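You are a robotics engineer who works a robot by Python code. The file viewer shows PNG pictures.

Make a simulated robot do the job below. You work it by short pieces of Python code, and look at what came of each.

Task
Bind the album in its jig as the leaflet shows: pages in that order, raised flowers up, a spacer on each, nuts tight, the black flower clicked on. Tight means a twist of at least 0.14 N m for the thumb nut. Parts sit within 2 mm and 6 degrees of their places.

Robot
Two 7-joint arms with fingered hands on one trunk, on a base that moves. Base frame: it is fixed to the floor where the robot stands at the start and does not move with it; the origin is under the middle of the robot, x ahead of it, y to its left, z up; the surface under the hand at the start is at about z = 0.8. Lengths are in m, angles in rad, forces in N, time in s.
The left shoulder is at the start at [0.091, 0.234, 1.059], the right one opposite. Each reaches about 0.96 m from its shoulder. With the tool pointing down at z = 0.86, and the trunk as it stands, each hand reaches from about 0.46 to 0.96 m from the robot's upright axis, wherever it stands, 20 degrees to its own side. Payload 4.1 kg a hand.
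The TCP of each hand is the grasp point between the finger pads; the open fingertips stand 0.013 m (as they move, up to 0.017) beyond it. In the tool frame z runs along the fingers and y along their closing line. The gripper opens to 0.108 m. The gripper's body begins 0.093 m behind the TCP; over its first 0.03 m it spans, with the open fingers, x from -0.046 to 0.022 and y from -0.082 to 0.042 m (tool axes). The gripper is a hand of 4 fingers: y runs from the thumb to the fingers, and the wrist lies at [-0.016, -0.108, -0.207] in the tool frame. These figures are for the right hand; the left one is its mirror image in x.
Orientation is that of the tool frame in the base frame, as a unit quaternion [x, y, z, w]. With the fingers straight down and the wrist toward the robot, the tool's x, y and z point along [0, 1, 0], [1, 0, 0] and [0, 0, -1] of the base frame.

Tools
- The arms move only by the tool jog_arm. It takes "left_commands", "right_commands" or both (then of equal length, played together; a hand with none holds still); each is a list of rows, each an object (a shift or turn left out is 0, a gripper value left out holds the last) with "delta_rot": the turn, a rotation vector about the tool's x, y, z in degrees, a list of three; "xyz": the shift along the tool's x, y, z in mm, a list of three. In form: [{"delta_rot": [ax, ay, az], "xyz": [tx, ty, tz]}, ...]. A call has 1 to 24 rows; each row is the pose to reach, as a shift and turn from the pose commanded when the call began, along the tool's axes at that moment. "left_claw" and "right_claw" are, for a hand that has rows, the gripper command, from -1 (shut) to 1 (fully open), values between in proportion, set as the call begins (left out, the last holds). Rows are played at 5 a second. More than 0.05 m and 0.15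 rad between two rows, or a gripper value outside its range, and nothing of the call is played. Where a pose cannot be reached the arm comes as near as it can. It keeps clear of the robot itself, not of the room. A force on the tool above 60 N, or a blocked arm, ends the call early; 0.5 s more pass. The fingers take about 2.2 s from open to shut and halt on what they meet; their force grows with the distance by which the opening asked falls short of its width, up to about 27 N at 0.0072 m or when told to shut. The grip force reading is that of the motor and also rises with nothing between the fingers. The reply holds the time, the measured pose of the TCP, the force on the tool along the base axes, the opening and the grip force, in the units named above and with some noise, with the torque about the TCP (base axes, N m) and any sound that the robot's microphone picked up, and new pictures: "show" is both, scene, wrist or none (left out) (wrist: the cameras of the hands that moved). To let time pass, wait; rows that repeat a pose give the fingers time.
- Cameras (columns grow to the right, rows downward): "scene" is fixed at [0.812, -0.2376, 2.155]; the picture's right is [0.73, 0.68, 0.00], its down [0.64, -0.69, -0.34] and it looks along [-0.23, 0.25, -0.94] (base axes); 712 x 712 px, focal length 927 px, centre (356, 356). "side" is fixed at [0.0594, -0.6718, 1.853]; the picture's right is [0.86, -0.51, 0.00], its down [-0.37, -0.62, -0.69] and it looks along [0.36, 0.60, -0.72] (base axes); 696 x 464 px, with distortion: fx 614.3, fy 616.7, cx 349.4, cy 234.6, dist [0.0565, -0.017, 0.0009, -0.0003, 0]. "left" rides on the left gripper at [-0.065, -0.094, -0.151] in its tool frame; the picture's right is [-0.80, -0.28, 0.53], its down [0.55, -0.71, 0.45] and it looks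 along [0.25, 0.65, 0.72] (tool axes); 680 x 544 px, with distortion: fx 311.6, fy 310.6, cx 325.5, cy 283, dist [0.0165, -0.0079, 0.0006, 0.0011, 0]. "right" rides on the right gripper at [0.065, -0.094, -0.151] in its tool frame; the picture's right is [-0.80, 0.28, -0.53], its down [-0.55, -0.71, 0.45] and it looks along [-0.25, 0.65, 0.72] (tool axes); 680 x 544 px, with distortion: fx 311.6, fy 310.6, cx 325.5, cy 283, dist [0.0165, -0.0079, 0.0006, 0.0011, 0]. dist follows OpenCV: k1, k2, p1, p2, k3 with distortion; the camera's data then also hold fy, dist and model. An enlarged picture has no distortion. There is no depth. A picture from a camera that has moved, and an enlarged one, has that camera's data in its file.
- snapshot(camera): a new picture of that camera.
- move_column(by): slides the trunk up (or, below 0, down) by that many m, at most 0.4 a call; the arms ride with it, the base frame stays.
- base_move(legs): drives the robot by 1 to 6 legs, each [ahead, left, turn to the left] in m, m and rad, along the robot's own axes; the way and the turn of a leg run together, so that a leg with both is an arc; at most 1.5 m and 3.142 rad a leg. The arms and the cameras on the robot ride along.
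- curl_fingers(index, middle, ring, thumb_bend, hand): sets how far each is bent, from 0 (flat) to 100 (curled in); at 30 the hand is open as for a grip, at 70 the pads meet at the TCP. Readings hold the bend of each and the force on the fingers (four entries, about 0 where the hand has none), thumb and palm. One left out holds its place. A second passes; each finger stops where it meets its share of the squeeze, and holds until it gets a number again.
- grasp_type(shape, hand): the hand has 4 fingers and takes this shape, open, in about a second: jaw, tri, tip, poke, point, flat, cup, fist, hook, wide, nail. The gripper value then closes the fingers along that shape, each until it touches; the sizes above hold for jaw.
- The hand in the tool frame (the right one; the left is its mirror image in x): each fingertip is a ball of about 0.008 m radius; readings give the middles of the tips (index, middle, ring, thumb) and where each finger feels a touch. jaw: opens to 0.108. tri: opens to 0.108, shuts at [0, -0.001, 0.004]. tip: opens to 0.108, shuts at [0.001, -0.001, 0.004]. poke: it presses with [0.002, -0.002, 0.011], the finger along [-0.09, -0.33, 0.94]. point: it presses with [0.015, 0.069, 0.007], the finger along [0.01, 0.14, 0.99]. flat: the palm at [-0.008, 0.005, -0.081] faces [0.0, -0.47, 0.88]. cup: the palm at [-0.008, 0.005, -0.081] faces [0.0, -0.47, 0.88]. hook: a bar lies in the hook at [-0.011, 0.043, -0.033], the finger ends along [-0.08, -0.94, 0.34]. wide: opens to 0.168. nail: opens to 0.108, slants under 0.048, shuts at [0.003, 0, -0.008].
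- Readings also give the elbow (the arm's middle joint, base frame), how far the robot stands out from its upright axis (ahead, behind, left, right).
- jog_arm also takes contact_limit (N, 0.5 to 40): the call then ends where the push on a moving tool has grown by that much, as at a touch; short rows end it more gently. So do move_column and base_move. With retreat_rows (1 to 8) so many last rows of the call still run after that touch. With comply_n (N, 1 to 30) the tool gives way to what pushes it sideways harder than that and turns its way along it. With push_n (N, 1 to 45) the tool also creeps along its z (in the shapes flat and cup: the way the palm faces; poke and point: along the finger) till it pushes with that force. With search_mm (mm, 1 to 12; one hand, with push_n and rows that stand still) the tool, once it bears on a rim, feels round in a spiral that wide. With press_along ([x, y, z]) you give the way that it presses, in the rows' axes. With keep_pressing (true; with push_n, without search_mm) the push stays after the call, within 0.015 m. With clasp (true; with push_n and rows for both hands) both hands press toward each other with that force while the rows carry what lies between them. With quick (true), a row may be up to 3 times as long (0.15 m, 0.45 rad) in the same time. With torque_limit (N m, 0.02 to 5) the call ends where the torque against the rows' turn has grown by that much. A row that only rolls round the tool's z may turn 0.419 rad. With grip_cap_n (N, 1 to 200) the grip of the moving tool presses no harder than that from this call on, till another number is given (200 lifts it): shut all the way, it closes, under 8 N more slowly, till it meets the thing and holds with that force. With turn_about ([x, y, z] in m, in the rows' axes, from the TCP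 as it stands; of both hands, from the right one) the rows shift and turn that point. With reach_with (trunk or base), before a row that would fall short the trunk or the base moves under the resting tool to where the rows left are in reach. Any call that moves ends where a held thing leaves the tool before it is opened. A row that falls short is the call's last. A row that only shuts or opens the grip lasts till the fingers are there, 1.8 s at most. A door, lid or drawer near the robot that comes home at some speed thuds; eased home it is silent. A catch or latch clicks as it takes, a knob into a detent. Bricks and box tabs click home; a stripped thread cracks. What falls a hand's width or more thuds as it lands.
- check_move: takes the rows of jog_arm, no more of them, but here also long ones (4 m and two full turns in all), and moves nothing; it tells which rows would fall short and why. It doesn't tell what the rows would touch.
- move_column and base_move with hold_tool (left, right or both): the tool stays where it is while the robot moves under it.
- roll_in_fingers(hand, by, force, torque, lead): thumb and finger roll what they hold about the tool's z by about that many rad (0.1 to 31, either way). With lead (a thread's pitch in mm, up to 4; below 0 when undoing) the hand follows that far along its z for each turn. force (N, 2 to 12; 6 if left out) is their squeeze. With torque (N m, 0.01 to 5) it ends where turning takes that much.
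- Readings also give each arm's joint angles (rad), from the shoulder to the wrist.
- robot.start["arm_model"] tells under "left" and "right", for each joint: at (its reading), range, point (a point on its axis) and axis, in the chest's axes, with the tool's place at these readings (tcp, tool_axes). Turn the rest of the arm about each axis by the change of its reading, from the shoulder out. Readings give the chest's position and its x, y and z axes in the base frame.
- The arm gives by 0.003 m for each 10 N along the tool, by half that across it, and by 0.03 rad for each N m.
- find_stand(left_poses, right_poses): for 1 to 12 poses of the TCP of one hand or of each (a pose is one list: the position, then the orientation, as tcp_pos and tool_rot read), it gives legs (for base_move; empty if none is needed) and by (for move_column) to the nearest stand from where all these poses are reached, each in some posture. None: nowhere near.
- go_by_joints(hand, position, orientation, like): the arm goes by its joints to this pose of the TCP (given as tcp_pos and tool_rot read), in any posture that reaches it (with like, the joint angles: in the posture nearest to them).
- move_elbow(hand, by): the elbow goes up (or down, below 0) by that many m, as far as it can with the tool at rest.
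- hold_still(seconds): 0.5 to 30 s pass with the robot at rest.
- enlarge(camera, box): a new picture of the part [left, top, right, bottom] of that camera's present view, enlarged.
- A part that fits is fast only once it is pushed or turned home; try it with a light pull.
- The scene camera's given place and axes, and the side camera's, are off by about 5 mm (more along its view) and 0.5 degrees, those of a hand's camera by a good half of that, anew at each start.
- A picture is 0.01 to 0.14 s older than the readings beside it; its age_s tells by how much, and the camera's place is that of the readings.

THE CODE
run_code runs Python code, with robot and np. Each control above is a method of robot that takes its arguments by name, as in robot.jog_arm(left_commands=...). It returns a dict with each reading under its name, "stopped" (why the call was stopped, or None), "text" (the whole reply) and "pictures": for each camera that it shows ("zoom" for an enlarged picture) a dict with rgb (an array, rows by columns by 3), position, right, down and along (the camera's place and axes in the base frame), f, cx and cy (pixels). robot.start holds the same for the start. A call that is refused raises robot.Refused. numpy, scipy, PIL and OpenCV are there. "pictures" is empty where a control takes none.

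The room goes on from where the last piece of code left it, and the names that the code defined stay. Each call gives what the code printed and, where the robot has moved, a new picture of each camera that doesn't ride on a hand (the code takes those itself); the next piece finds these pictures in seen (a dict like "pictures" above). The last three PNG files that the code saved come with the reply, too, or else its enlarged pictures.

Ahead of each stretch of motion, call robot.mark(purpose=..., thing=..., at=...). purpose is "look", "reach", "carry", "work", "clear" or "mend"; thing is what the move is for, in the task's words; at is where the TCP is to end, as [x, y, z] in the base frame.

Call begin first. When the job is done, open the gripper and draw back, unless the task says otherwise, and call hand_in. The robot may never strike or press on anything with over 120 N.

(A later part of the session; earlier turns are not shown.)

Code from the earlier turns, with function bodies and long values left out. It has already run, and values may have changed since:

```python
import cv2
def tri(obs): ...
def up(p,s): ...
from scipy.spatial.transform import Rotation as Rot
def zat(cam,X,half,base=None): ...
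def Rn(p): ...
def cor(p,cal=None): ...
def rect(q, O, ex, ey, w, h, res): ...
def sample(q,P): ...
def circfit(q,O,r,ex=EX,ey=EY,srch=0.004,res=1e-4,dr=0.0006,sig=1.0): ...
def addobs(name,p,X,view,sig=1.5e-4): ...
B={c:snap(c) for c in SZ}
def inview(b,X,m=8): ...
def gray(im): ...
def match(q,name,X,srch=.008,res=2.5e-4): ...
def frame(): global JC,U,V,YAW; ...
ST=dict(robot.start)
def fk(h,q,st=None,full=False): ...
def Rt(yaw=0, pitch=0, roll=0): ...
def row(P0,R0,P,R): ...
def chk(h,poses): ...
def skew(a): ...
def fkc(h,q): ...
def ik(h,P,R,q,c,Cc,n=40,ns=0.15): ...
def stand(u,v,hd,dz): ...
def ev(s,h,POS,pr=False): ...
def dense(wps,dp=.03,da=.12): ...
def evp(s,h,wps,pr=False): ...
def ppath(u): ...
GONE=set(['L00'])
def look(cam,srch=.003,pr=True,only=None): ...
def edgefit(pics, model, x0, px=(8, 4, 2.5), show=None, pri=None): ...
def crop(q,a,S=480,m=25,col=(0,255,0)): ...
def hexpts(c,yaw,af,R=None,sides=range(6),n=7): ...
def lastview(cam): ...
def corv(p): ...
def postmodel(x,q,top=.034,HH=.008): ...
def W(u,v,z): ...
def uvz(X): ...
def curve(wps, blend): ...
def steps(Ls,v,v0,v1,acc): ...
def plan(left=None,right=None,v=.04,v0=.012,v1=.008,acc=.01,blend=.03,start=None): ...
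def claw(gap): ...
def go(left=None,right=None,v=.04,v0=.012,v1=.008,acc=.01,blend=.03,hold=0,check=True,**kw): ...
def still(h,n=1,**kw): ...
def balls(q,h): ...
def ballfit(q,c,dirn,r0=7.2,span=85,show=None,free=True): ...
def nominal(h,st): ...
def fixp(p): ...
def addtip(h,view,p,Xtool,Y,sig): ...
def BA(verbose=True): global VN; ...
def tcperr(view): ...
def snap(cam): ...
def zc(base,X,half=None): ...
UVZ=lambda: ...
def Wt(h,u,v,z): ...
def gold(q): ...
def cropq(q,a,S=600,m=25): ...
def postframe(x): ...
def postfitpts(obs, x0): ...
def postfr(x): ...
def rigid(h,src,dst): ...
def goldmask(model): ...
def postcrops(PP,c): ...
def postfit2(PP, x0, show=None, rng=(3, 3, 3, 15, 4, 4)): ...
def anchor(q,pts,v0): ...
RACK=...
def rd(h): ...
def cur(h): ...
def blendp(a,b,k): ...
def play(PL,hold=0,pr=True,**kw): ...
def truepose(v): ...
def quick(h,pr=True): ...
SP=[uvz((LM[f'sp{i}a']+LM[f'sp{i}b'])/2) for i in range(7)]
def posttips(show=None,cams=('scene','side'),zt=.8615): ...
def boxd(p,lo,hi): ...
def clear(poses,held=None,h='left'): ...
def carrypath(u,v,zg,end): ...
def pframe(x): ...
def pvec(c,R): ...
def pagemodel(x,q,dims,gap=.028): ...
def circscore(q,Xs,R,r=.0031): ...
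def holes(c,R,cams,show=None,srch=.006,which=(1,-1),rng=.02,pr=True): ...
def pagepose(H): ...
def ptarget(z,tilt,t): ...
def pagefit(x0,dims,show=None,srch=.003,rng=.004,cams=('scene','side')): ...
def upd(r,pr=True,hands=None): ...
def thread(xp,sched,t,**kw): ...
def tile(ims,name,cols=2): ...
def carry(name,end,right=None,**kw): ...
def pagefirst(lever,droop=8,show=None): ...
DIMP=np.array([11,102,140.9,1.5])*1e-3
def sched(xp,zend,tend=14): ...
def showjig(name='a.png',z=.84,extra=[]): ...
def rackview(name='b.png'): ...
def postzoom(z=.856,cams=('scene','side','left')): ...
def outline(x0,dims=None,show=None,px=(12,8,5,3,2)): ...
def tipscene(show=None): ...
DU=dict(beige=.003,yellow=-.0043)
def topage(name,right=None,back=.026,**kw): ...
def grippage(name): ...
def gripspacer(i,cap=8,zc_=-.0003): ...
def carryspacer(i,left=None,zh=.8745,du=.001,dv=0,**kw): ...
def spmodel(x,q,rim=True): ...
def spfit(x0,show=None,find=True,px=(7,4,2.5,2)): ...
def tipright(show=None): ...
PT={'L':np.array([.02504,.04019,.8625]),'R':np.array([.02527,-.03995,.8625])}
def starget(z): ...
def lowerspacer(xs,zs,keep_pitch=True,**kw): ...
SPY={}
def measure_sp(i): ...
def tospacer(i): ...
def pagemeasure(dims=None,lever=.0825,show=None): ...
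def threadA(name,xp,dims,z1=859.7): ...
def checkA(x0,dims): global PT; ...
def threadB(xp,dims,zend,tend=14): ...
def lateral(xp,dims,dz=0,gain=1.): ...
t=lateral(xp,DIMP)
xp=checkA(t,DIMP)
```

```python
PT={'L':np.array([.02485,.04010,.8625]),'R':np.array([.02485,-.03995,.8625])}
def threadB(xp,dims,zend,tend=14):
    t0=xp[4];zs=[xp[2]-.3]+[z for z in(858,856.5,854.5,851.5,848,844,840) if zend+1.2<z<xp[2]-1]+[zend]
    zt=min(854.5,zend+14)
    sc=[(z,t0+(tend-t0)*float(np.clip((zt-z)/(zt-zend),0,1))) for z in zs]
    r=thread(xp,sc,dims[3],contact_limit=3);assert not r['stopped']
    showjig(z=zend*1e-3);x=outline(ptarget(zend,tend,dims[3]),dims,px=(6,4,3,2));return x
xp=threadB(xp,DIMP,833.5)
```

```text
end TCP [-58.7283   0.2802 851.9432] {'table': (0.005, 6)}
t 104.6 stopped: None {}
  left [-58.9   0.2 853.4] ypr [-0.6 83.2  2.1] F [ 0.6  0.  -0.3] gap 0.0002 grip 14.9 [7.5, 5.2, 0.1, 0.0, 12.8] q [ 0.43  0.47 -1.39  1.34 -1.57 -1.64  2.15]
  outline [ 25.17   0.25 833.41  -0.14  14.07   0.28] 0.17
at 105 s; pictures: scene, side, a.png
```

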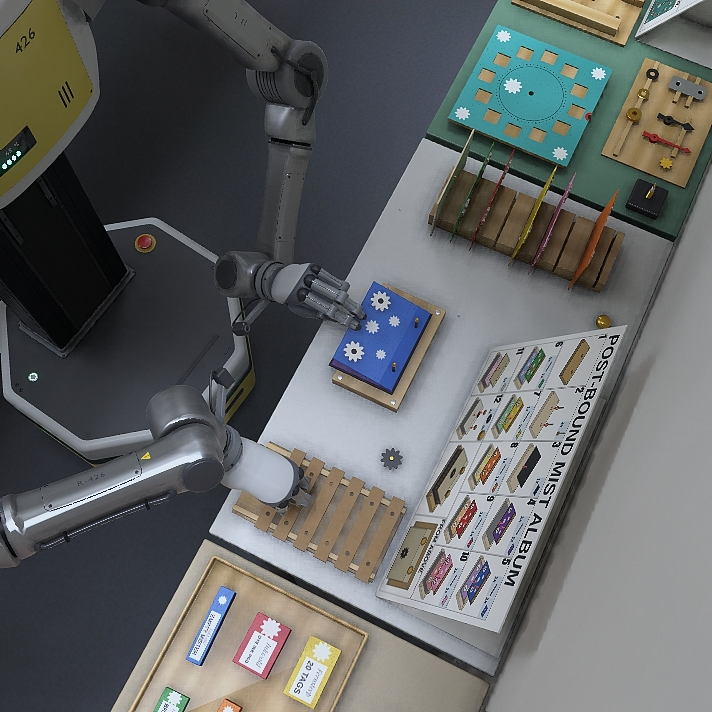

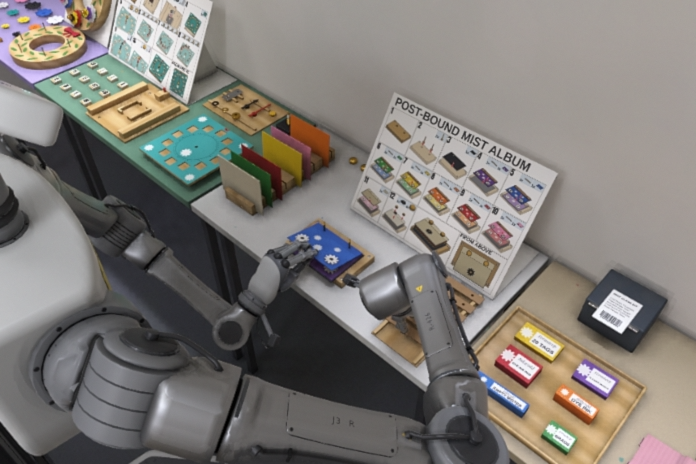

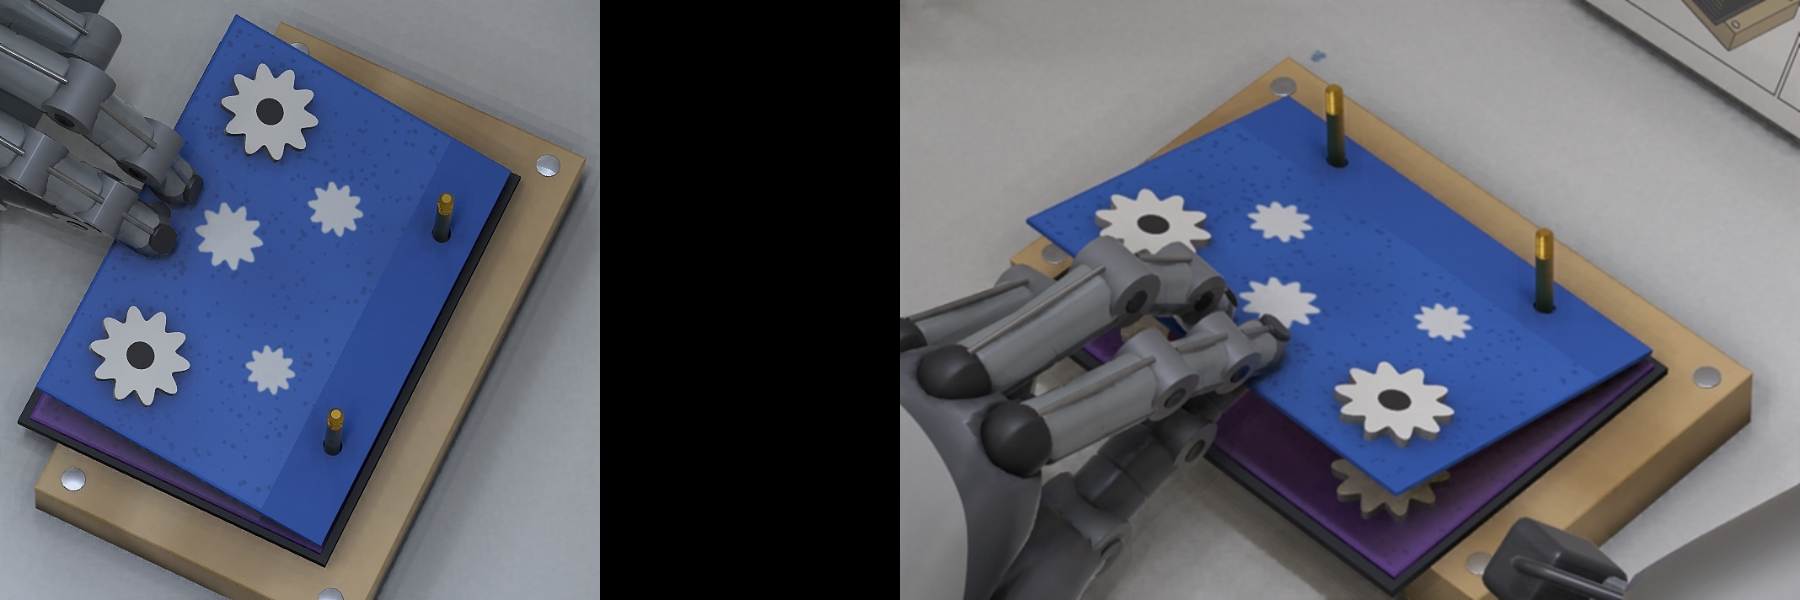

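```python
def release_page(name,back=.026):
    P,R=cur('left');robot.mark(purpose='clear',thing=name,at=(P-back*U).tolist())
    still('left',1,left_claw=claw(.007))
    go(left=[(P-back*U+[0,0,.002],R)],v=.008,v0=.005,v1=.008,pr=False)
def gripspacer(i,cap=8,zc_=-.0003):
    GONE.update({f'sp{i}a',f'sp{i}b'})
    u,v,z=SP[i];fy=.0185;fz=.004;Rr=Rt(SPY.get(i,0)*.5)
    f=lambda d,h:(W(u+.010+d-fy,v,z+h+fz),Rr)
    robot.mark(purpose='reach',thing=f'spacer {i+1}',at=f(-.0015,zc_)[0].tolist())
    h0=uvz(cur('right')[0])[2]-z-fz
    if i<6:wp=[f(.005,h) for h in(.019,.012,.0065) if h<h0-.002]+[f(.0048,.0036),f(.001,.0032),f(-.003,.003),f(-.002,.001),f(-.0015,zc_)]
    else:wp=[f(.0085,h) for h in(.019,.012,.006,.002,zc_) if h<h0-.002]
    r=play({'right':wp},contact_limit=4)
    assert not r['stopped']
    print('  touch',ST.get('right_touch'))
    r=still('right',1,right_claw=-1,grip_cap_n=cap);print('  after',ST['right_fingertips'],ST.get('right_touch'))
    assert ST['right_finger_gap']>.012 and min(ST['right_finger forces'][:2])>.8
release_page('blue page')
quick('right');gripspacer(1)
B['right']=snap('right');measure_sp(2)
tile([zc(B['right'],W(SP[1][0],SP[1][1]+.01,.815),75)['rgb'],cv2.resize(zc(B['scene'],W(SP[1][0]+.02,SP[1][1],.815),60)['rgb'],(544,544))],'b.png',2);showjig(z=.83)
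```

```text
t 105.7 stopped: None {'left_mean force': [-0.1, 0.12, -0.3]}
  left [-59.   -0.1 853.5] ypr [-0.6 83.3  2.1] F [-0.3  0.6  0.6] gap 0.0053 grip 0.1 [0.0, 0.0, 0.0, 0.0, 0.1] q [ 0.43  0.47 -1.39  1.34 -1.58 -1.64  2.16]
right16 ['s3', 'sp1a', 'sp2a', 'sp3a', 'sp4a', 'sp5a', 'sp6a']
  true-read [-1.23 -0.31  0.59]
  true-est [-0.17  0.16  0.43]
t 109.2 stopped: None {}
  right [ -56.2 -276.   816.6] ypr [ 0.3 -0.3 -0.2] F [-0.3  1.   1. ] gap 0.0251 grip 0.1 [0.0, 0.4, 0.0, 0.1, 0.1] q [ 0.85  0.91 -1.09  1.8  -2.52  1.07 -2.1 ]
  touch None
t 110.5 stopped: None {'right_mean force': [-0.15, -0.01, -0.1]}
  right [ -56.4 -276.   816.7] ypr [ 0.3 -0.2 -0.1] F [ 0.1 -0.3  0.5] gap 0.0167 grip 8.3 [3.9, 3.2, 0.0, 0.0, 7.3] q [ 0.85  0.91 -1.09  1.8  -2.52  1.07 -2.1 ]
  after [[0.0094, 0.0161, 0.0041], [-0.0101, 0.016, 0.0033], [-0.0264, -0.0074, -0.0642], [0.0009, -0.0161, 0.0032]] [[0.0087, 0.0096, 0.0037], [-0.0102, 0.0102, 0.004], None, [-0.0004, -0.0098, 0.0025]]
  spacer 2 [  -9.93 -275.29  815.01] yaw -0.27
at 110 s; pictures: scene, side, b.png, a.png
```

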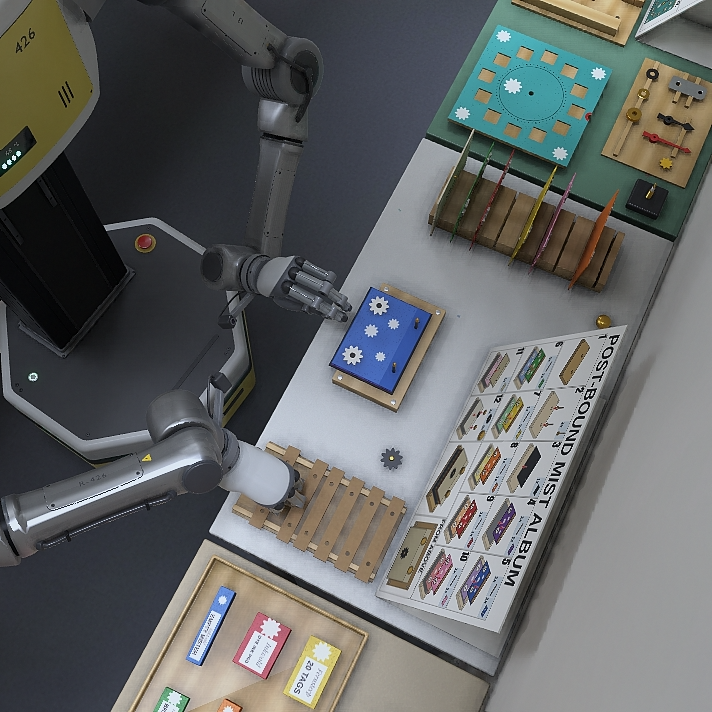

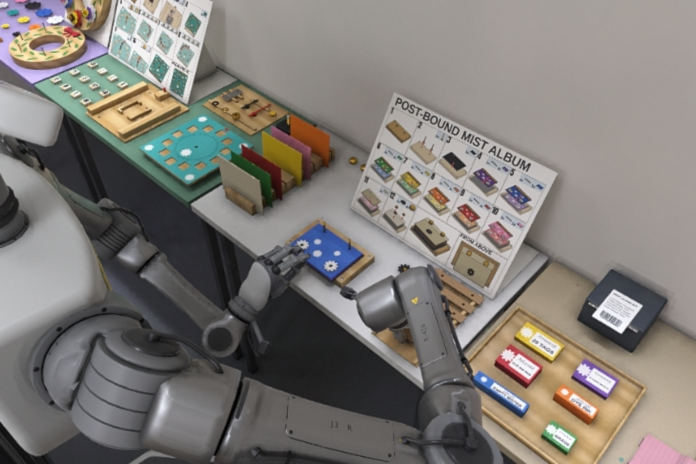

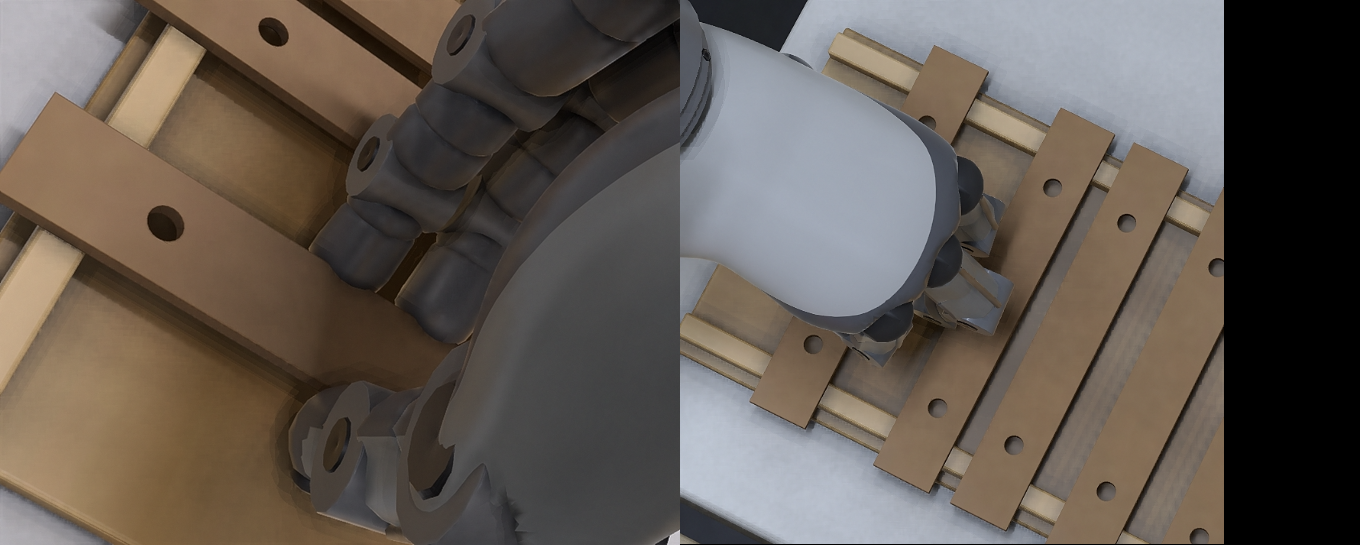

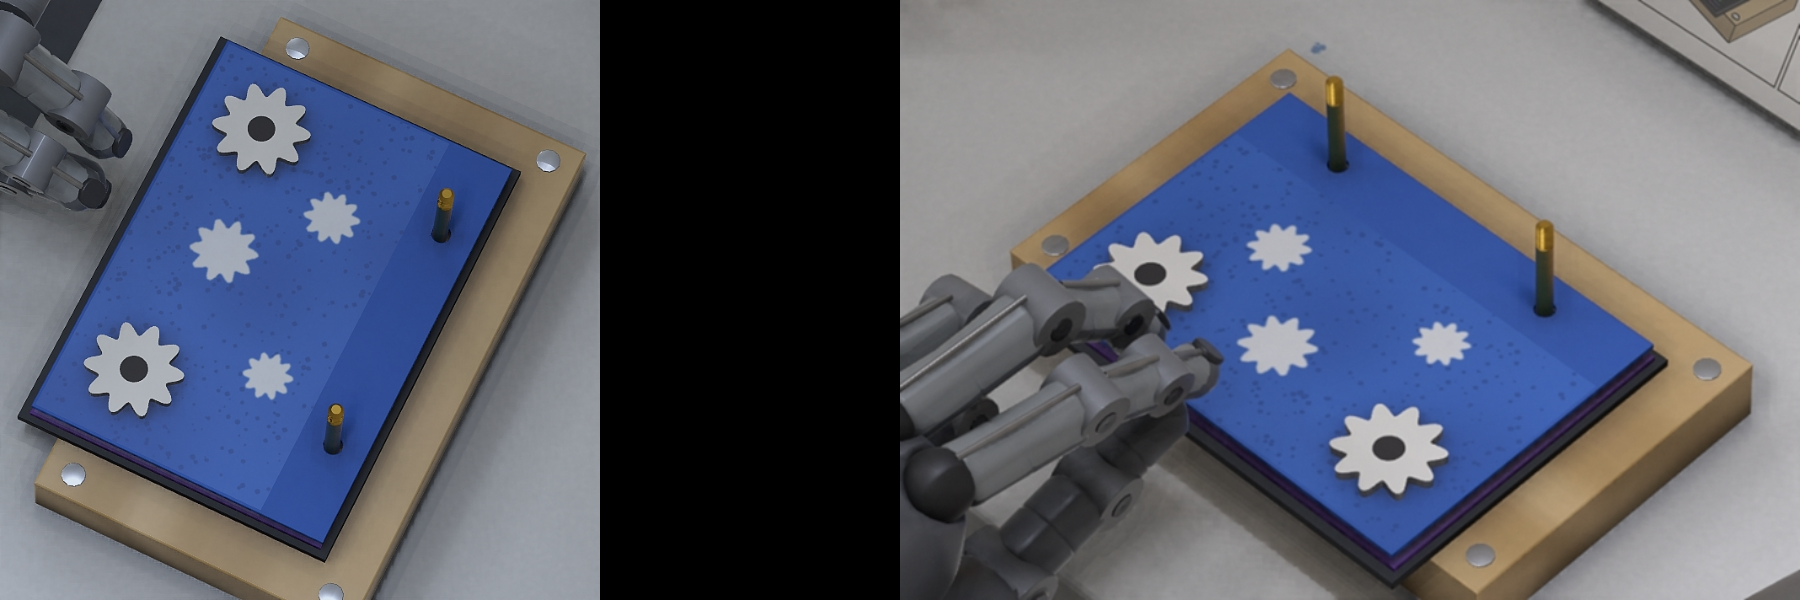

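```python
def pagepath(name):
    u,v,z=RACK[name];P,R=cur('left');du=DU.get(name,-.003)
    return [(P+[0,0,.055],R@Rot.from_euler('x',8,degrees=True).as_matrix()),(W(.015,.07,.985),Rt(0,42)),(W(u-.015 if u>.04 else u+.005,v-.05,z+.075),Rt(1.6,5)),(W(u+du,v,z+.035),Rt(1.6)),(W(u+du,v,z+.012),Rt(1.6))]
def handpts(h,P,R):
    sx=1 if h=='left' else -1
    a=np.array([(0,0,.004,.025),(0,-.037,-.048,.02),(0,.035,-.045,.03),(.02*sx,.02,-.1,.035),(0,-.04,-.12,.04),(0,-.085,-.165,.05),(.016*sx,-.118,-.205,.07),(-.065*sx,-.094,-.151,.025),(.06,0,.004,.012),(-.06,0,.004,.012)])
    return P+a[:,:3]@R.T,a[:,3]
def apart(PL):
    d=[]
    for a,b in zip(PL['left'],PL['right']):
        X,r=handpts('left',*a);Y,s=handpts('right',*b);d.append((np.linalg.norm(X[:,None]-Y[None],axis=2)-r[:,None]-s[None]).min())
    return round(min(d),3),int(np.argmin(d)),len(d)
def spacerpath(zh=.8725,du=.0005,dv=0):
    P,R=cur('right');p=uvz(P)
    return [(P+[0,0,.035],R),(W(min(p[0],.06)*.5+.005,-.17,.905),Rt()),(W(.025+du,-.02+dv,.90),Rt(1)),(W(.025+du,dv,zh),Rt(1))]
def swap(name,i):
    PL=plan(left=pagepath(name),right=spacerpath(),v=.04,v0=.01,v1=.007,blend=.028);a=apart(PL);print('  apart',a,clear(PL['left'][:-3]));assert a[0]>.03
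    robot.mark(purpose='carry',thing=f'spacer {i+1}',at=PL['right'][-1][0].tolist())
    return go(left=pagepath(name),right=spacerpath(),v=.04,v0=.01,v1=.007,blend=.028,left_claw=claw(.0105))
def spmeasure():
    quick('right',False);vis=[];p=uvz(cur('right')[0])*1e3
    xs=spfit([p[0]-.5,p[1],p[2]-3,0,0,0],vis);tile(vis,'b.png',2);return xs
PT=tipscene()
swap('green',1)
xs=spmeasure()
```

```text
tip L [ 25.24  40.14 862.5 ] 2.98 0.02  tip R [ 24.95 -39.91 862.5 ] 3.0 0.02
  apart (np.float64(0.069), 7, 16) {'table': (0.029, 0)}
t 115.0 stopped: None {}
  left [ 10.3 278.  921.1] ypr [ 1.7  0.2 -0.1] F [-0.1 -0.6  0.5] gap 0.0108 grip 0.0 [0.0, 0.0, 0.1, 0.0, 0.0] q [ 0.47  1.29 -0.78  2.14  0.59 -1.15  1.23]
  right [ 26.6   0.1 870.7] ypr [ 0.7 -0.1  0.1] F [-0.7  0.1 -0.1] gap 0.0164 grip 7.9 [3.6, 3.1, 0.0, 0.0, 6.7] q [ 1.16  0.28 -1.11  1.36 -2.57  1.32 -2.01]
  spacer [ 25.41   0.26 868.76   0.9    0.    -0.06] [ 25.5    0.24 868.72   0.75   0.78  -0.34] 0.15
at 115 s; pictures: scene, side, b.png
```

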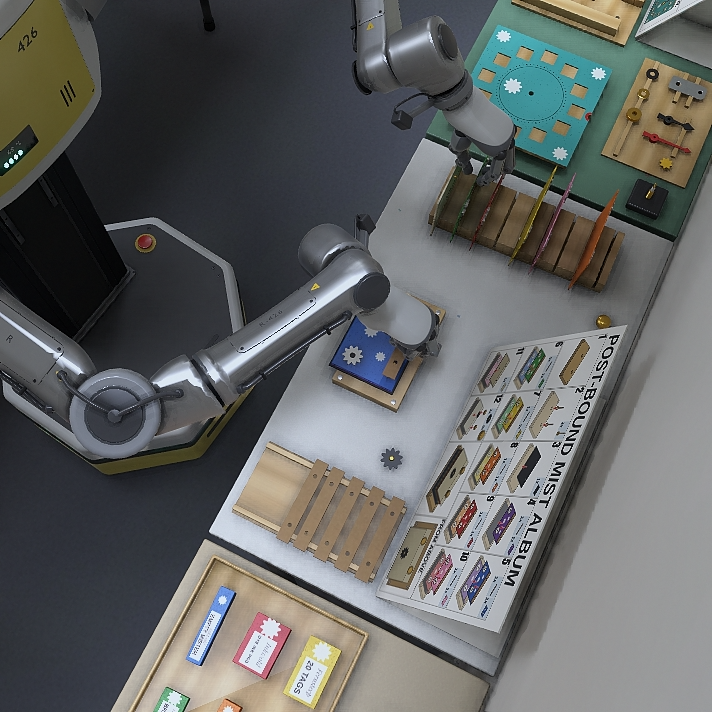

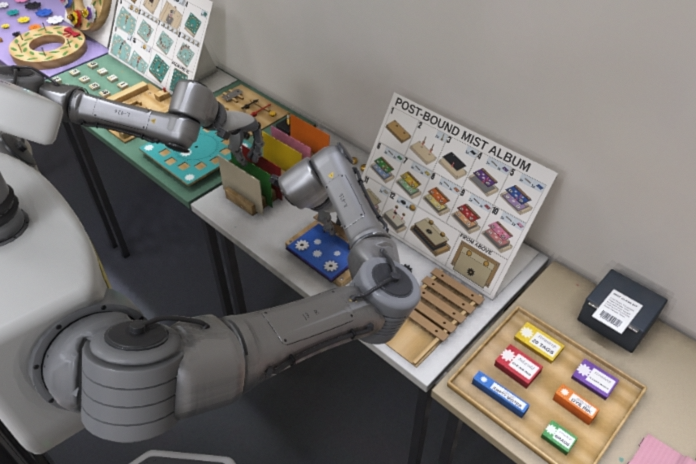

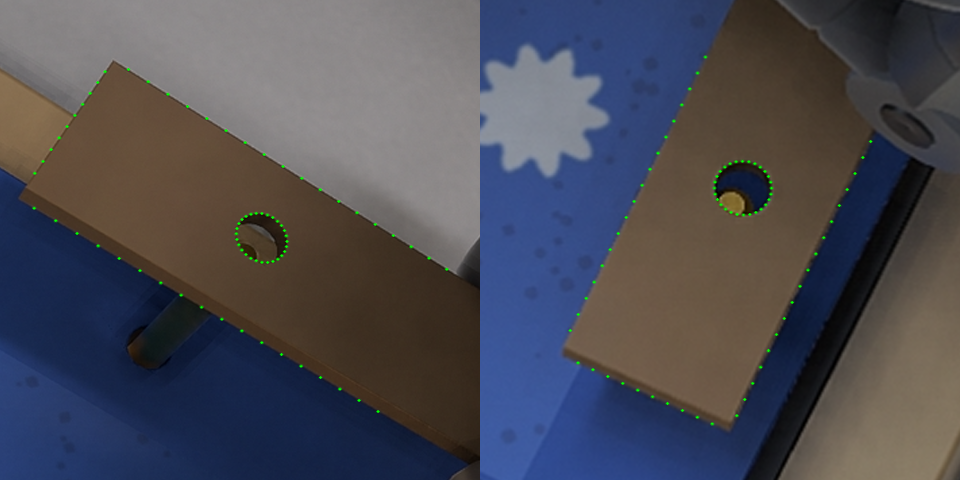

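```python
def spA(xs,i):
    robot.mark(purpose='carry',thing=f'spacer {i+1} onto the posts',at=W(.025,0,.86).tolist())
    r=lowerspacer(xs,[z for z in(max(xs[2]-1,867),865.5,863,860.5)],contact_limit=2.5);assert not r['stopped']
    quick('right',False);vis=[];t=starget(860.5)
    xs=spfit(t,vis,find=False,px=(8,5,3,2));d=xs-t;print('  off',np.round(d,2));tile(vis,'b.png',2)
    assert abs(d[2])<1.3 and abs(d[5])<1.2 and np.hypot(d[0],d[1])<1.1
    return xs
def spB(xs,i,ztop):
    zend=ztop+11.3
    r=lowerspacer(xs,[xs[2]-.5]+[z for z in(858.5,856.5,854,851,847,843) if z>zend+1.5]+[zend],contact_limit=2.5);assert not r['stopped']
    quick('right',False);vis=[];t=starget(zend)
    xs=spfit(t,vis,find=False,px=(8,5,3,2));tile(vis,'b.png',2);assert abs(xs[2]-zend)<2 and abs(xs[5])<2.5
    robot.mark(purpose='clear',thing=f'spacer {i+1}',at=W(.025,0,.895).tolist())
    still('right',1,right_claw=claw(.0235))
    quick('right',False);xs=spfit(starget(ztop+3),vis,find=False,px=(8,5,3,2));tile(vis,'b.png',4);return xs
xs=spA(xs,1);xs=spB(xs,1,828.4)
```

```text
t 116.2 stopped: None {}
  right [ 25.   -1.  863.3] ypr [0.  0.1 0.2] F [-0.4 -0.3  0. ] gap 0.0168 grip 7.9 [3.4, 3.2, 0.0, 0.0, 6.7] q [ 1.15  0.27 -1.12  1.36 -2.58  1.31 -1.99]
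  spacer [ 25.09   0.11 860.5   -0.21   0.     0.  ] [ 25.87  -0.3  861.44   0.04   0.75   0.48] 0.12
  off [ 0.77 -0.41  0.94  0.25  0.75  0.48]
t 118.3 stopped: None {}
  right [ 24.6   0.3 841.9] ypr [ 0.  -0.2 -0.3] F [ 1.1 -0.3 -0.1] gap 0.0168 grip 8.3 [2.7, 2.5, 0.0, 0.1, 5.0] q [ 1.13  0.25 -1.13  1.32 -2.61  1.29 -2.  ]
  spacer [ 25.09   0.11 839.7   -0.21   0.     0.  ] [ 25.04   0.33 840.62  -0.38   0.31  -0.18] 0.36
t 119.8 stopped: None {'right_mean force': [0.29, 0.12, 0.07]}
  right [ 24.4   0.4 842.3] ypr [ 0.  -0.2 -0.3] F [-0.2  0.1  0. ] gap 0.0211 grip 0.0 [0.1, 0.0, 0.0, 0.0, 0.0] q [ 1.13  0.25 -1.13  1.32 -2.61  1.29 -2.  ]
  spacer [ 25.09   0.11 831.4   -0.21   0.     0.  ] [ 25.1    0.4  831.44   0.28   1.71  -0.1 ] 0.29
at 120 s; pictures: scene, side, b.png
```

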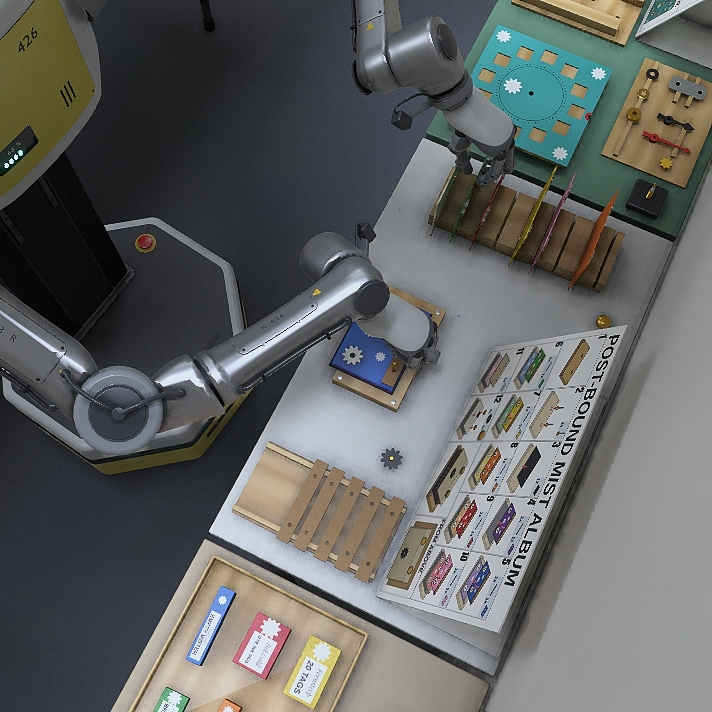

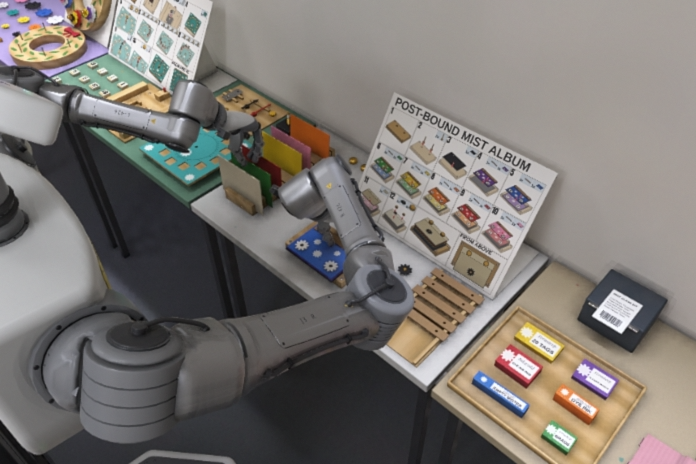

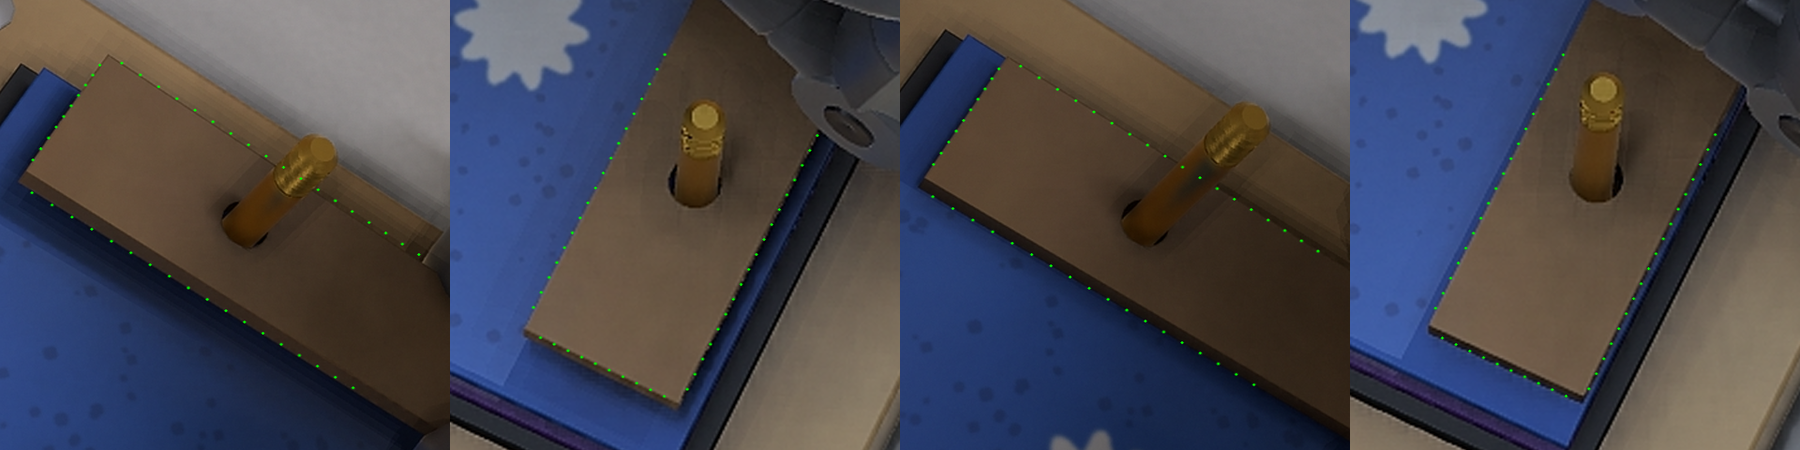

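```python
def tospacer(i):
    P,R=cur('right');u,v,z=SP[i];ut=u+(.004 if i<6 else -.002)-.0185
    return [(W(*(uvz(P)[:2]),.895),R),(W(min(ut,.05)*.6+.01,-.17,.905),Rt()),(W(ut,v+.015,.88),Rt()),(W(ut,v,.84),Rt())]
def fetch(name,i,end=None):
    grippage(name)
    end=end or (W(-.060,0,.881),Rt(0,89.5))
    P,R=cur('left');p=uvz(P);rt=tospacer(i) if isinstance(i,int) else i
    a=apart(plan(left=carrypath(*p,end),right=rt));print('  apart',a);assert a[0]>.03
    carry(name,end,right=rt)
def thread(xp,sched,t,keeproll=True,**kw):
    src=pframe(xp);T_=[]
    for z,tl in sched:
        x=ptarget(z,tl,t)
        if keeproll:x[5]=np.clip(xp[5],-1.2,1.2)
        T_.append(rigid('left',src,pframe(x)))
    return play({'left':T_},**kw)
def threadA(name,xp,dims,z1=859.7):
    robot.mark(purpose='carry',thing=name+' onto the posts',at=W(-.06,0,.87).tolist())
    tl=float(np.clip(xp[4],5.5,9));t=dims[3]*1e3;zh=862.5+t+1.6
    d=xp-ptarget(xp[2],xp[4],dims[3]);big=np.hypot(d[0],d[1])+abs(d[3])*1.5+max(abs(xp[5])-1.2,0)+abs(xp[4]-tl)*.3;print('  off',np.round(d,2))
    if big>1.0 or xp[2]>873:
        zs=[z for z in(872,868.5) if zh+1.5<z<xp[2]-1.5]+[zh]
        thread(xp,[(z,tl) for z in zs],dims[3]);x0=ptarget(zh,tl,dims[3]);xp=pagefit(x0,dims,None,srch=.0025,rng=.004);print('  off',np.round(xp-x0,2));tl=xp[4]
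    zs=[max(xp[2]-.7,zh-.3)]+[z for z in(867.5,865) if z<xp[2]-2]+[862.5,z1]
    r=thread(xp,[(z,tl) for z in zs],dims[3],contact_limit=3);assert not r['stopped']
    return checkA(ptarget(z1,tl,dims[3]),dims)
def checkA(x0,dims):
    global TP
    vis=[];TP=tipscene(vis);x=outline(x0,dims,vis,px=(6,4,3,2));print('  off target',np.round(x-ptarget(x0[2],x[4],dims[3]),2))
    tile([cv2.resize(v,(400,400)) for v in vis],'b.png',4);return x
PT={'L':np.array([.02505,.04010,.8625]),'R':np.array([.0249,-.03993,.8625])}
fetch('green',2)
xp=pagemeasure()
xp=threadA('green page',xp,DIMP)
```

```text
t 121.2 stopped: None {}
  left [ 11.5 278.5 906. ] ypr [1.7 0.3 0. ] F [-0.5  0.3  0. ] gap 0.0108 grip 0.1 [0.0, 0.1, 0.0, 0.0, 0.0] q [ 0.46  1.26 -0.79  2.12  0.56 -1.14  1.23]
t 122.4 stopped: None {'left_mean force': [-0.18, -0.05, 0.31]}
  left [ 11.6 278.3 906. ] ypr [ 1.6  0.2 -0. ] F [ 1.4 -0.3  0.6] gap 0.0005 grip 15.4 [4.5, 3.0, 0.0, 0.0, 7.3] q [ 0.46  1.26 -0.79  2.12  0.56 -1.14  1.23]
[[-0.0093, 0.0041, 0.0035], [0.0101, 0.0062, 0.0026], [0.0268, -0.0061, -0.0622], [-0.0019, -0.0053, 0.0021]] [[-0.0092, -0.0002, 0.0041], [0.01, 0.0007, 0.0028], None, [-0.0023, -0.0007, 0.002]]
  apart (np.float64(0.057), 9, 20)
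  clear {'beige': (0.008, 0), 'red': (0.006, 31), 'table': (0.006, 0)}
t 128.0 stopped: None {}
  left [-60.1   0.5 881.8] ypr [-0.1 89.7  0.1] F [ 0.1 -0.2 -0.2] gap 0.0 grip 15.0 [6.4, 4.3, 0.1, 0.0, 10.7] q [ 0.46  0.47 -1.4   1.33 -1.62 -1.72  2.16]
  right [ -24.5 -276.7  838.4] ypr [ 0.  -0.1  0.2] F [ 0.4  0.3 -1.1] gap 0.0235 grip 0.0 [0.0, 0.0, 0.1, 0.0, 0.0] q [ 0.9   0.89 -1.07  1.72 -2.45  1.06 -2.16]
  hole [ 23.51  40.77 864.99] res [0.03 0.03] [[6.16, 0.02], [6.0, 0.05]]
  hole [ 24.76 -39.07 868.46] res [0.02 0.02] [[6.14, 0.02], [5.94, 0.05]]
  page [ 24.13   0.85 866.72   0.41  10.96  -2.53] [ 24.09   0.87 866.71   0.36  11.61  -2.62] pitch 79.92 res 0.17
  off [-1.04  0.78  0.    0.46  0.   -2.62]
t 128.7 stopped: None {}
  left [-60.   -0.1 875.6] ypr [-0.9 92.   1.3] F [ 0.1  0.7 -0.5] gap 0.0 grip 15.1 [6.4, 4.8, 0.0, 0.0, 11.3] q [ 0.47  0.46 -1.41  1.28 -1.65 -1.73  2.2 ]
  hole [ 25.76  36.35 866.89] res [0.4 0.4] [[6.22, 0.06], [5.47, 0.12]]
  hole [ 24.42 -40.89 861.52] res [0.2 0.2] [[5.77, 0.1], [5.49, 0.13]]
  page [ 25.09  -2.27 864.2   -0.41   8.34   4.02] [ 24.99  -1.39 864.21  -0.07   9.02   3.01] pitch 77.43 res 0.49
  off [-0.11 -1.47 -1.39  0.03  0.02  3.01]
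t 129.8 stopped: None {}
  left [-59.7   3.4 871.4] ypr [-0.6 92.1 -0. ] F [ 0.8 -0.2  0.6] gap 0.0 grip 14.7 [6.3, 4.6, 0.0, 0.0, 11.1] q [ 0.46  0.45 -1.4   1.25 -1.65 -1.75  2.23]
  tip L [ 24.49  41.04 862.5 ] 2.99 0.02  tip R [ 24.85 -39.19 862.5 ] 2.99 0.02
  outline [ 24.55   1.54 854.77  -0.26  13.14  -2.4 ] 0.17
  off target [-0.59  1.45 -4.93 -0.15  0.   -2.4 ]
at 130 s; pictures: scene, side, b.png
```

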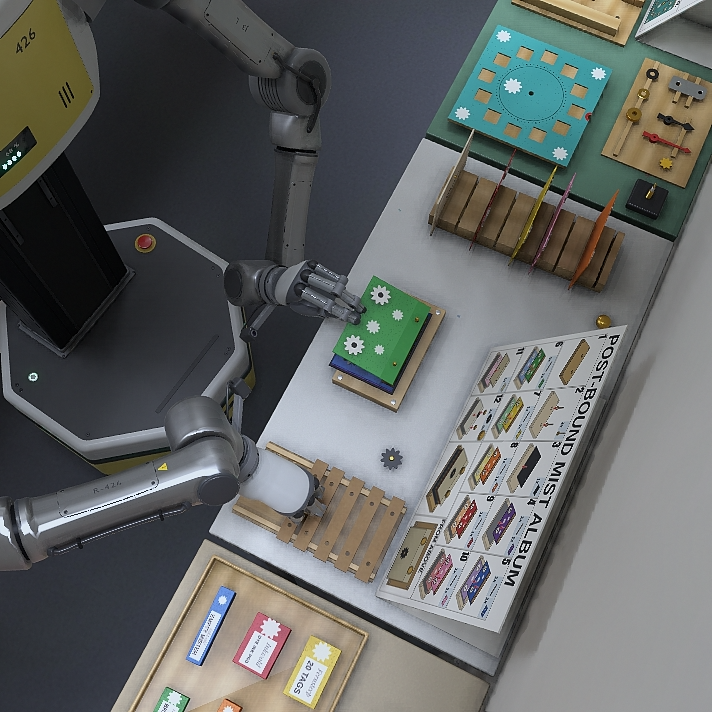

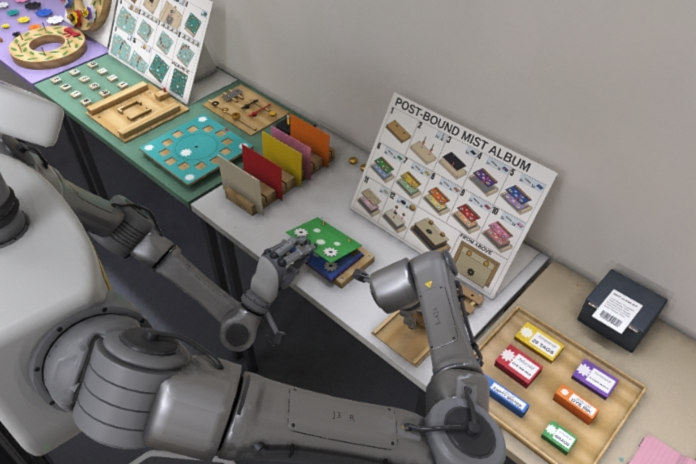

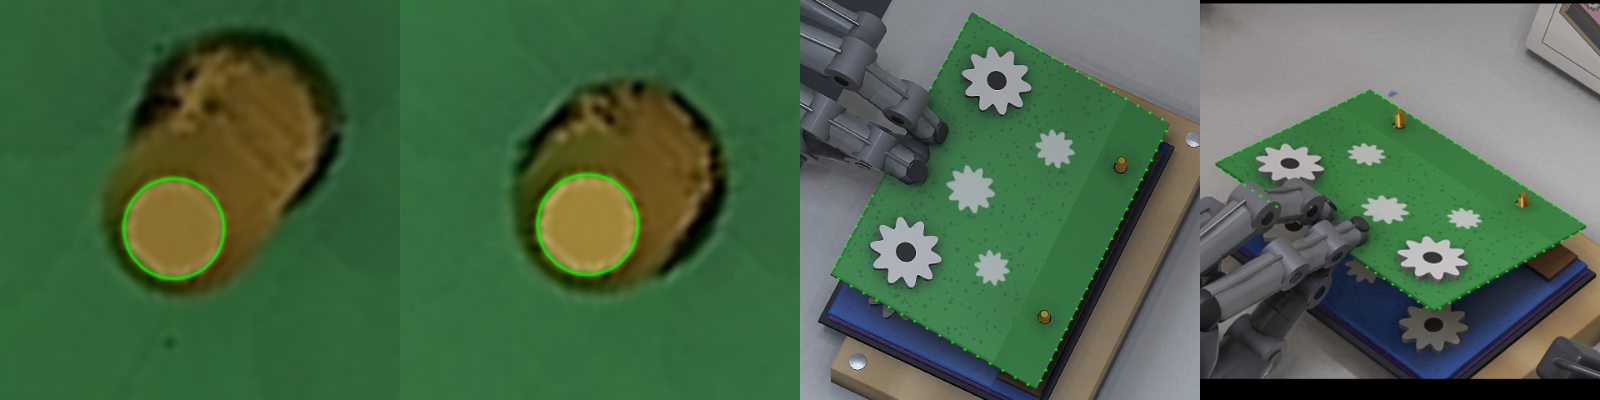

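```python
def threadB(xp,dims,zend,tend=14):
    t0=xp[4];zs=[xp[2]-.3]+[z for z in(858,856.5,854.5,852.5,850,847,843.5,840) if zend+1.2<z<xp[2]-1]+[zend]
    zt=min(854.5,zend+14,xp[2])
    sc=[(z,t0+(tend-t0)*float(np.clip((zt-z)/(zt-zend),0,1))) for z in zs]
    r=thread(xp,sc,dims[3],contact_limit=3);assert not r['stopped']
    showjig(z=zend*1e-3);x=outline(ptarget(zend,tend,dims[3]),dims,px=(6,4,3,2));return x
xq=xp.copy();xq[5]=-1.2
xp=threadB(xq,DIMP,838)
```

```text
t 131.7 stopped: None {}
  left [-58.4  -1.  856.6] ypr [-0.6 91.3 -0.5] F [ 0.3 -0.1  0.6] gap 0.0 grip 14.8 [6.4, 5.0, 0.0, 0.1, 11.4] q [ 0.45  0.42 -1.4   1.2  -1.64 -1.75  2.26]
  outline [ 24.84   0.06 837.79   0.05  14.48  -2.15] 0.21
at 132 s; pictures: scene, side, a.png
```

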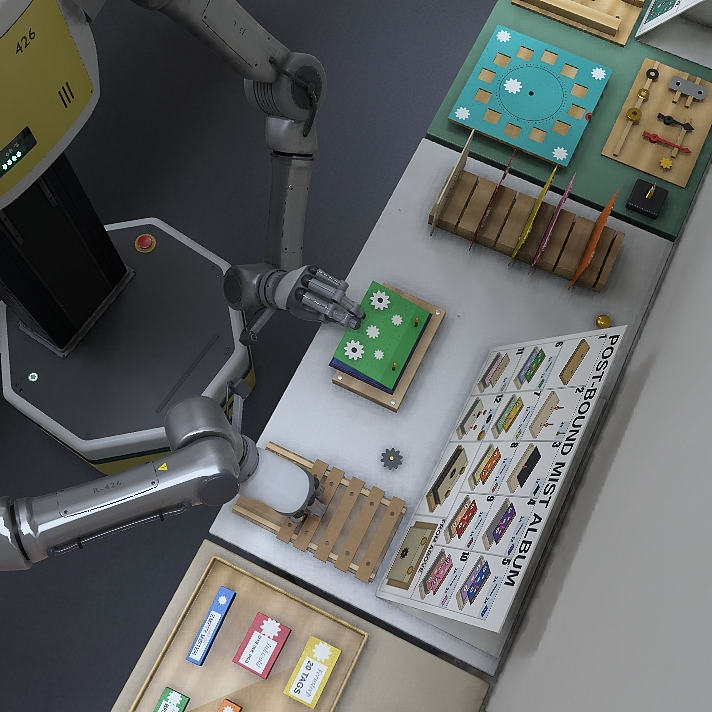

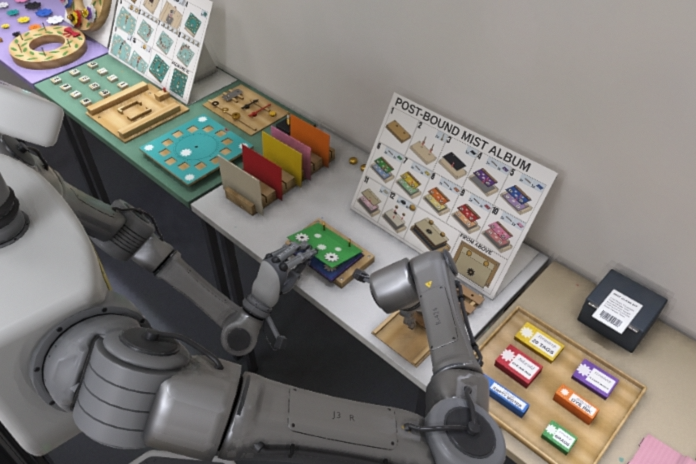

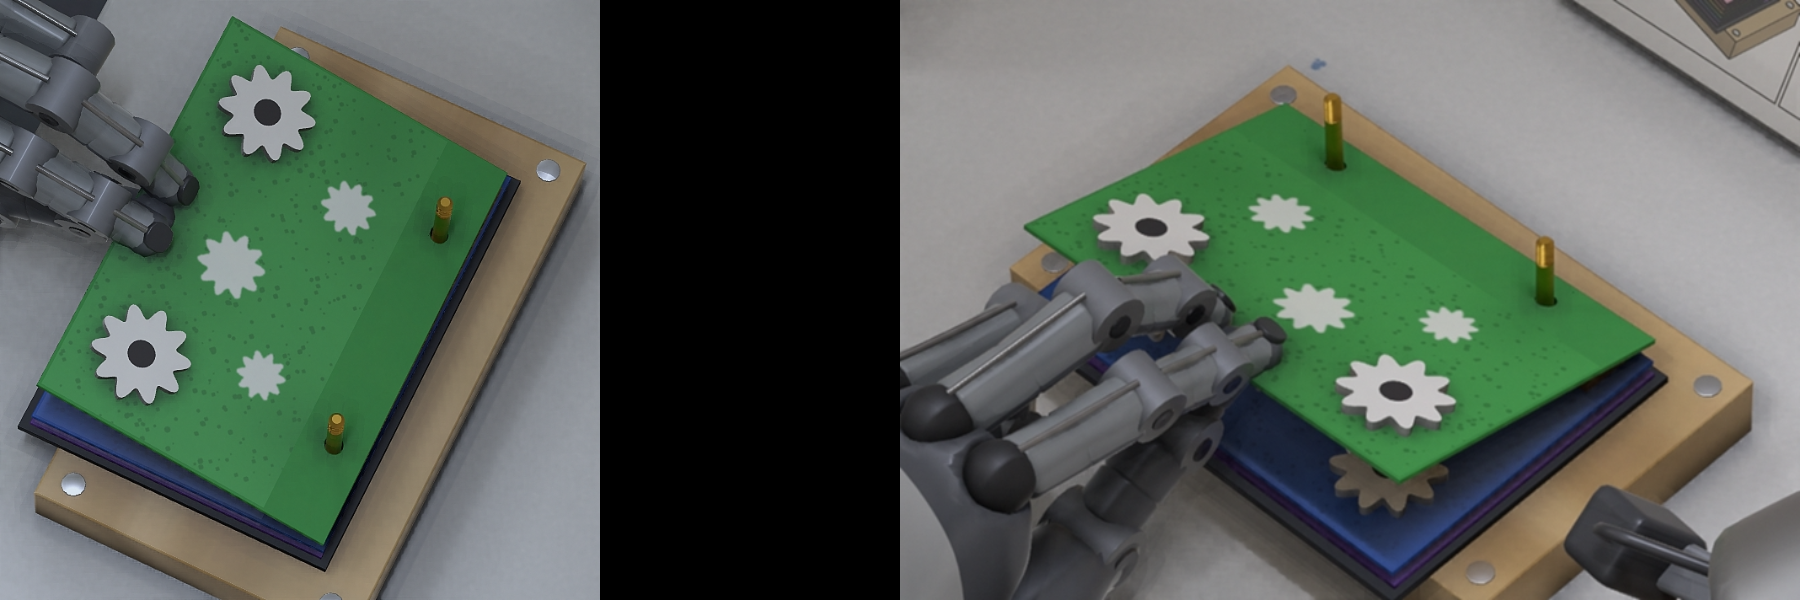

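```python
release_page('green page')
quick('right');i=2;u,v,z=SP[i];GONE.update({f'sp{i}a',f'sp{i}b'})
f=lambda d,h:(W(u+.010+d-.0185,v,z+h+.004),Rt())
robot.mark(purpose='reach',thing='spacer 3',at=f(-.006,.0055)[0].tolist())
r=play({'right':[f(-.006,h) for h in(.015,.010,.0072,.006)]},contact_limit=3)
print(ST.get('right_touch'),ST['right_fingertips']);showjig(z=.835)
```

```text
t 133.1 stopped: None {'left_mean force': [-0.05, -0.38, -0.03]}
  left [-58.5  -0.9 856.6] ypr [-0.6 91.3 -0.5] F [ 0.4 -0.2  0.3] gap 0.0065 grip 0.0 [0.0, 0.2, 0.0, 0.0, 0.1] q [ 0.45  0.42 -1.4   1.2  -1.64 -1.75  2.26]
right21 ['s3', 'sp2a', 'sp3a', 'sp4a', 'sp5a', 'sp6a']
  true-read [-0.63 -1.49  0.22]
  true-est [-0.9   0.06 -0.57]
t 135.8 stopped: stopped in row 4 (right hand): the force on the tool changed by as much as was asked; the commanded pose now lies on the row's line, as far along as the tool got {'stopped in row 4 (right hand)': "the force on the tool changed by as much as was asked; the commanded pose now lies on the row's line, as far along as the tool got"}
  right [ -23.5 -275.5  827.9] ypr [0.  0.4 0. ] F [1.  0.3 0.9] gap 0.0237 grip 0.1 [0.4, 0.3, 0.1, 0.0, 0.0] q [ 0.89  0.88 -1.08  1.71 -2.48  1.05 -2.15]
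[[0.008, 0.0211, 0.0133], None, None, None] [[0.0107, 0.0189, 0.0046], [-0.0098, 0.0184, 0.005], [-0.0276, -0.0081, -0.0602], [-0.0011, -0.0199, 0.0028]]
at 136 s; pictures: scene, side, a.png
```

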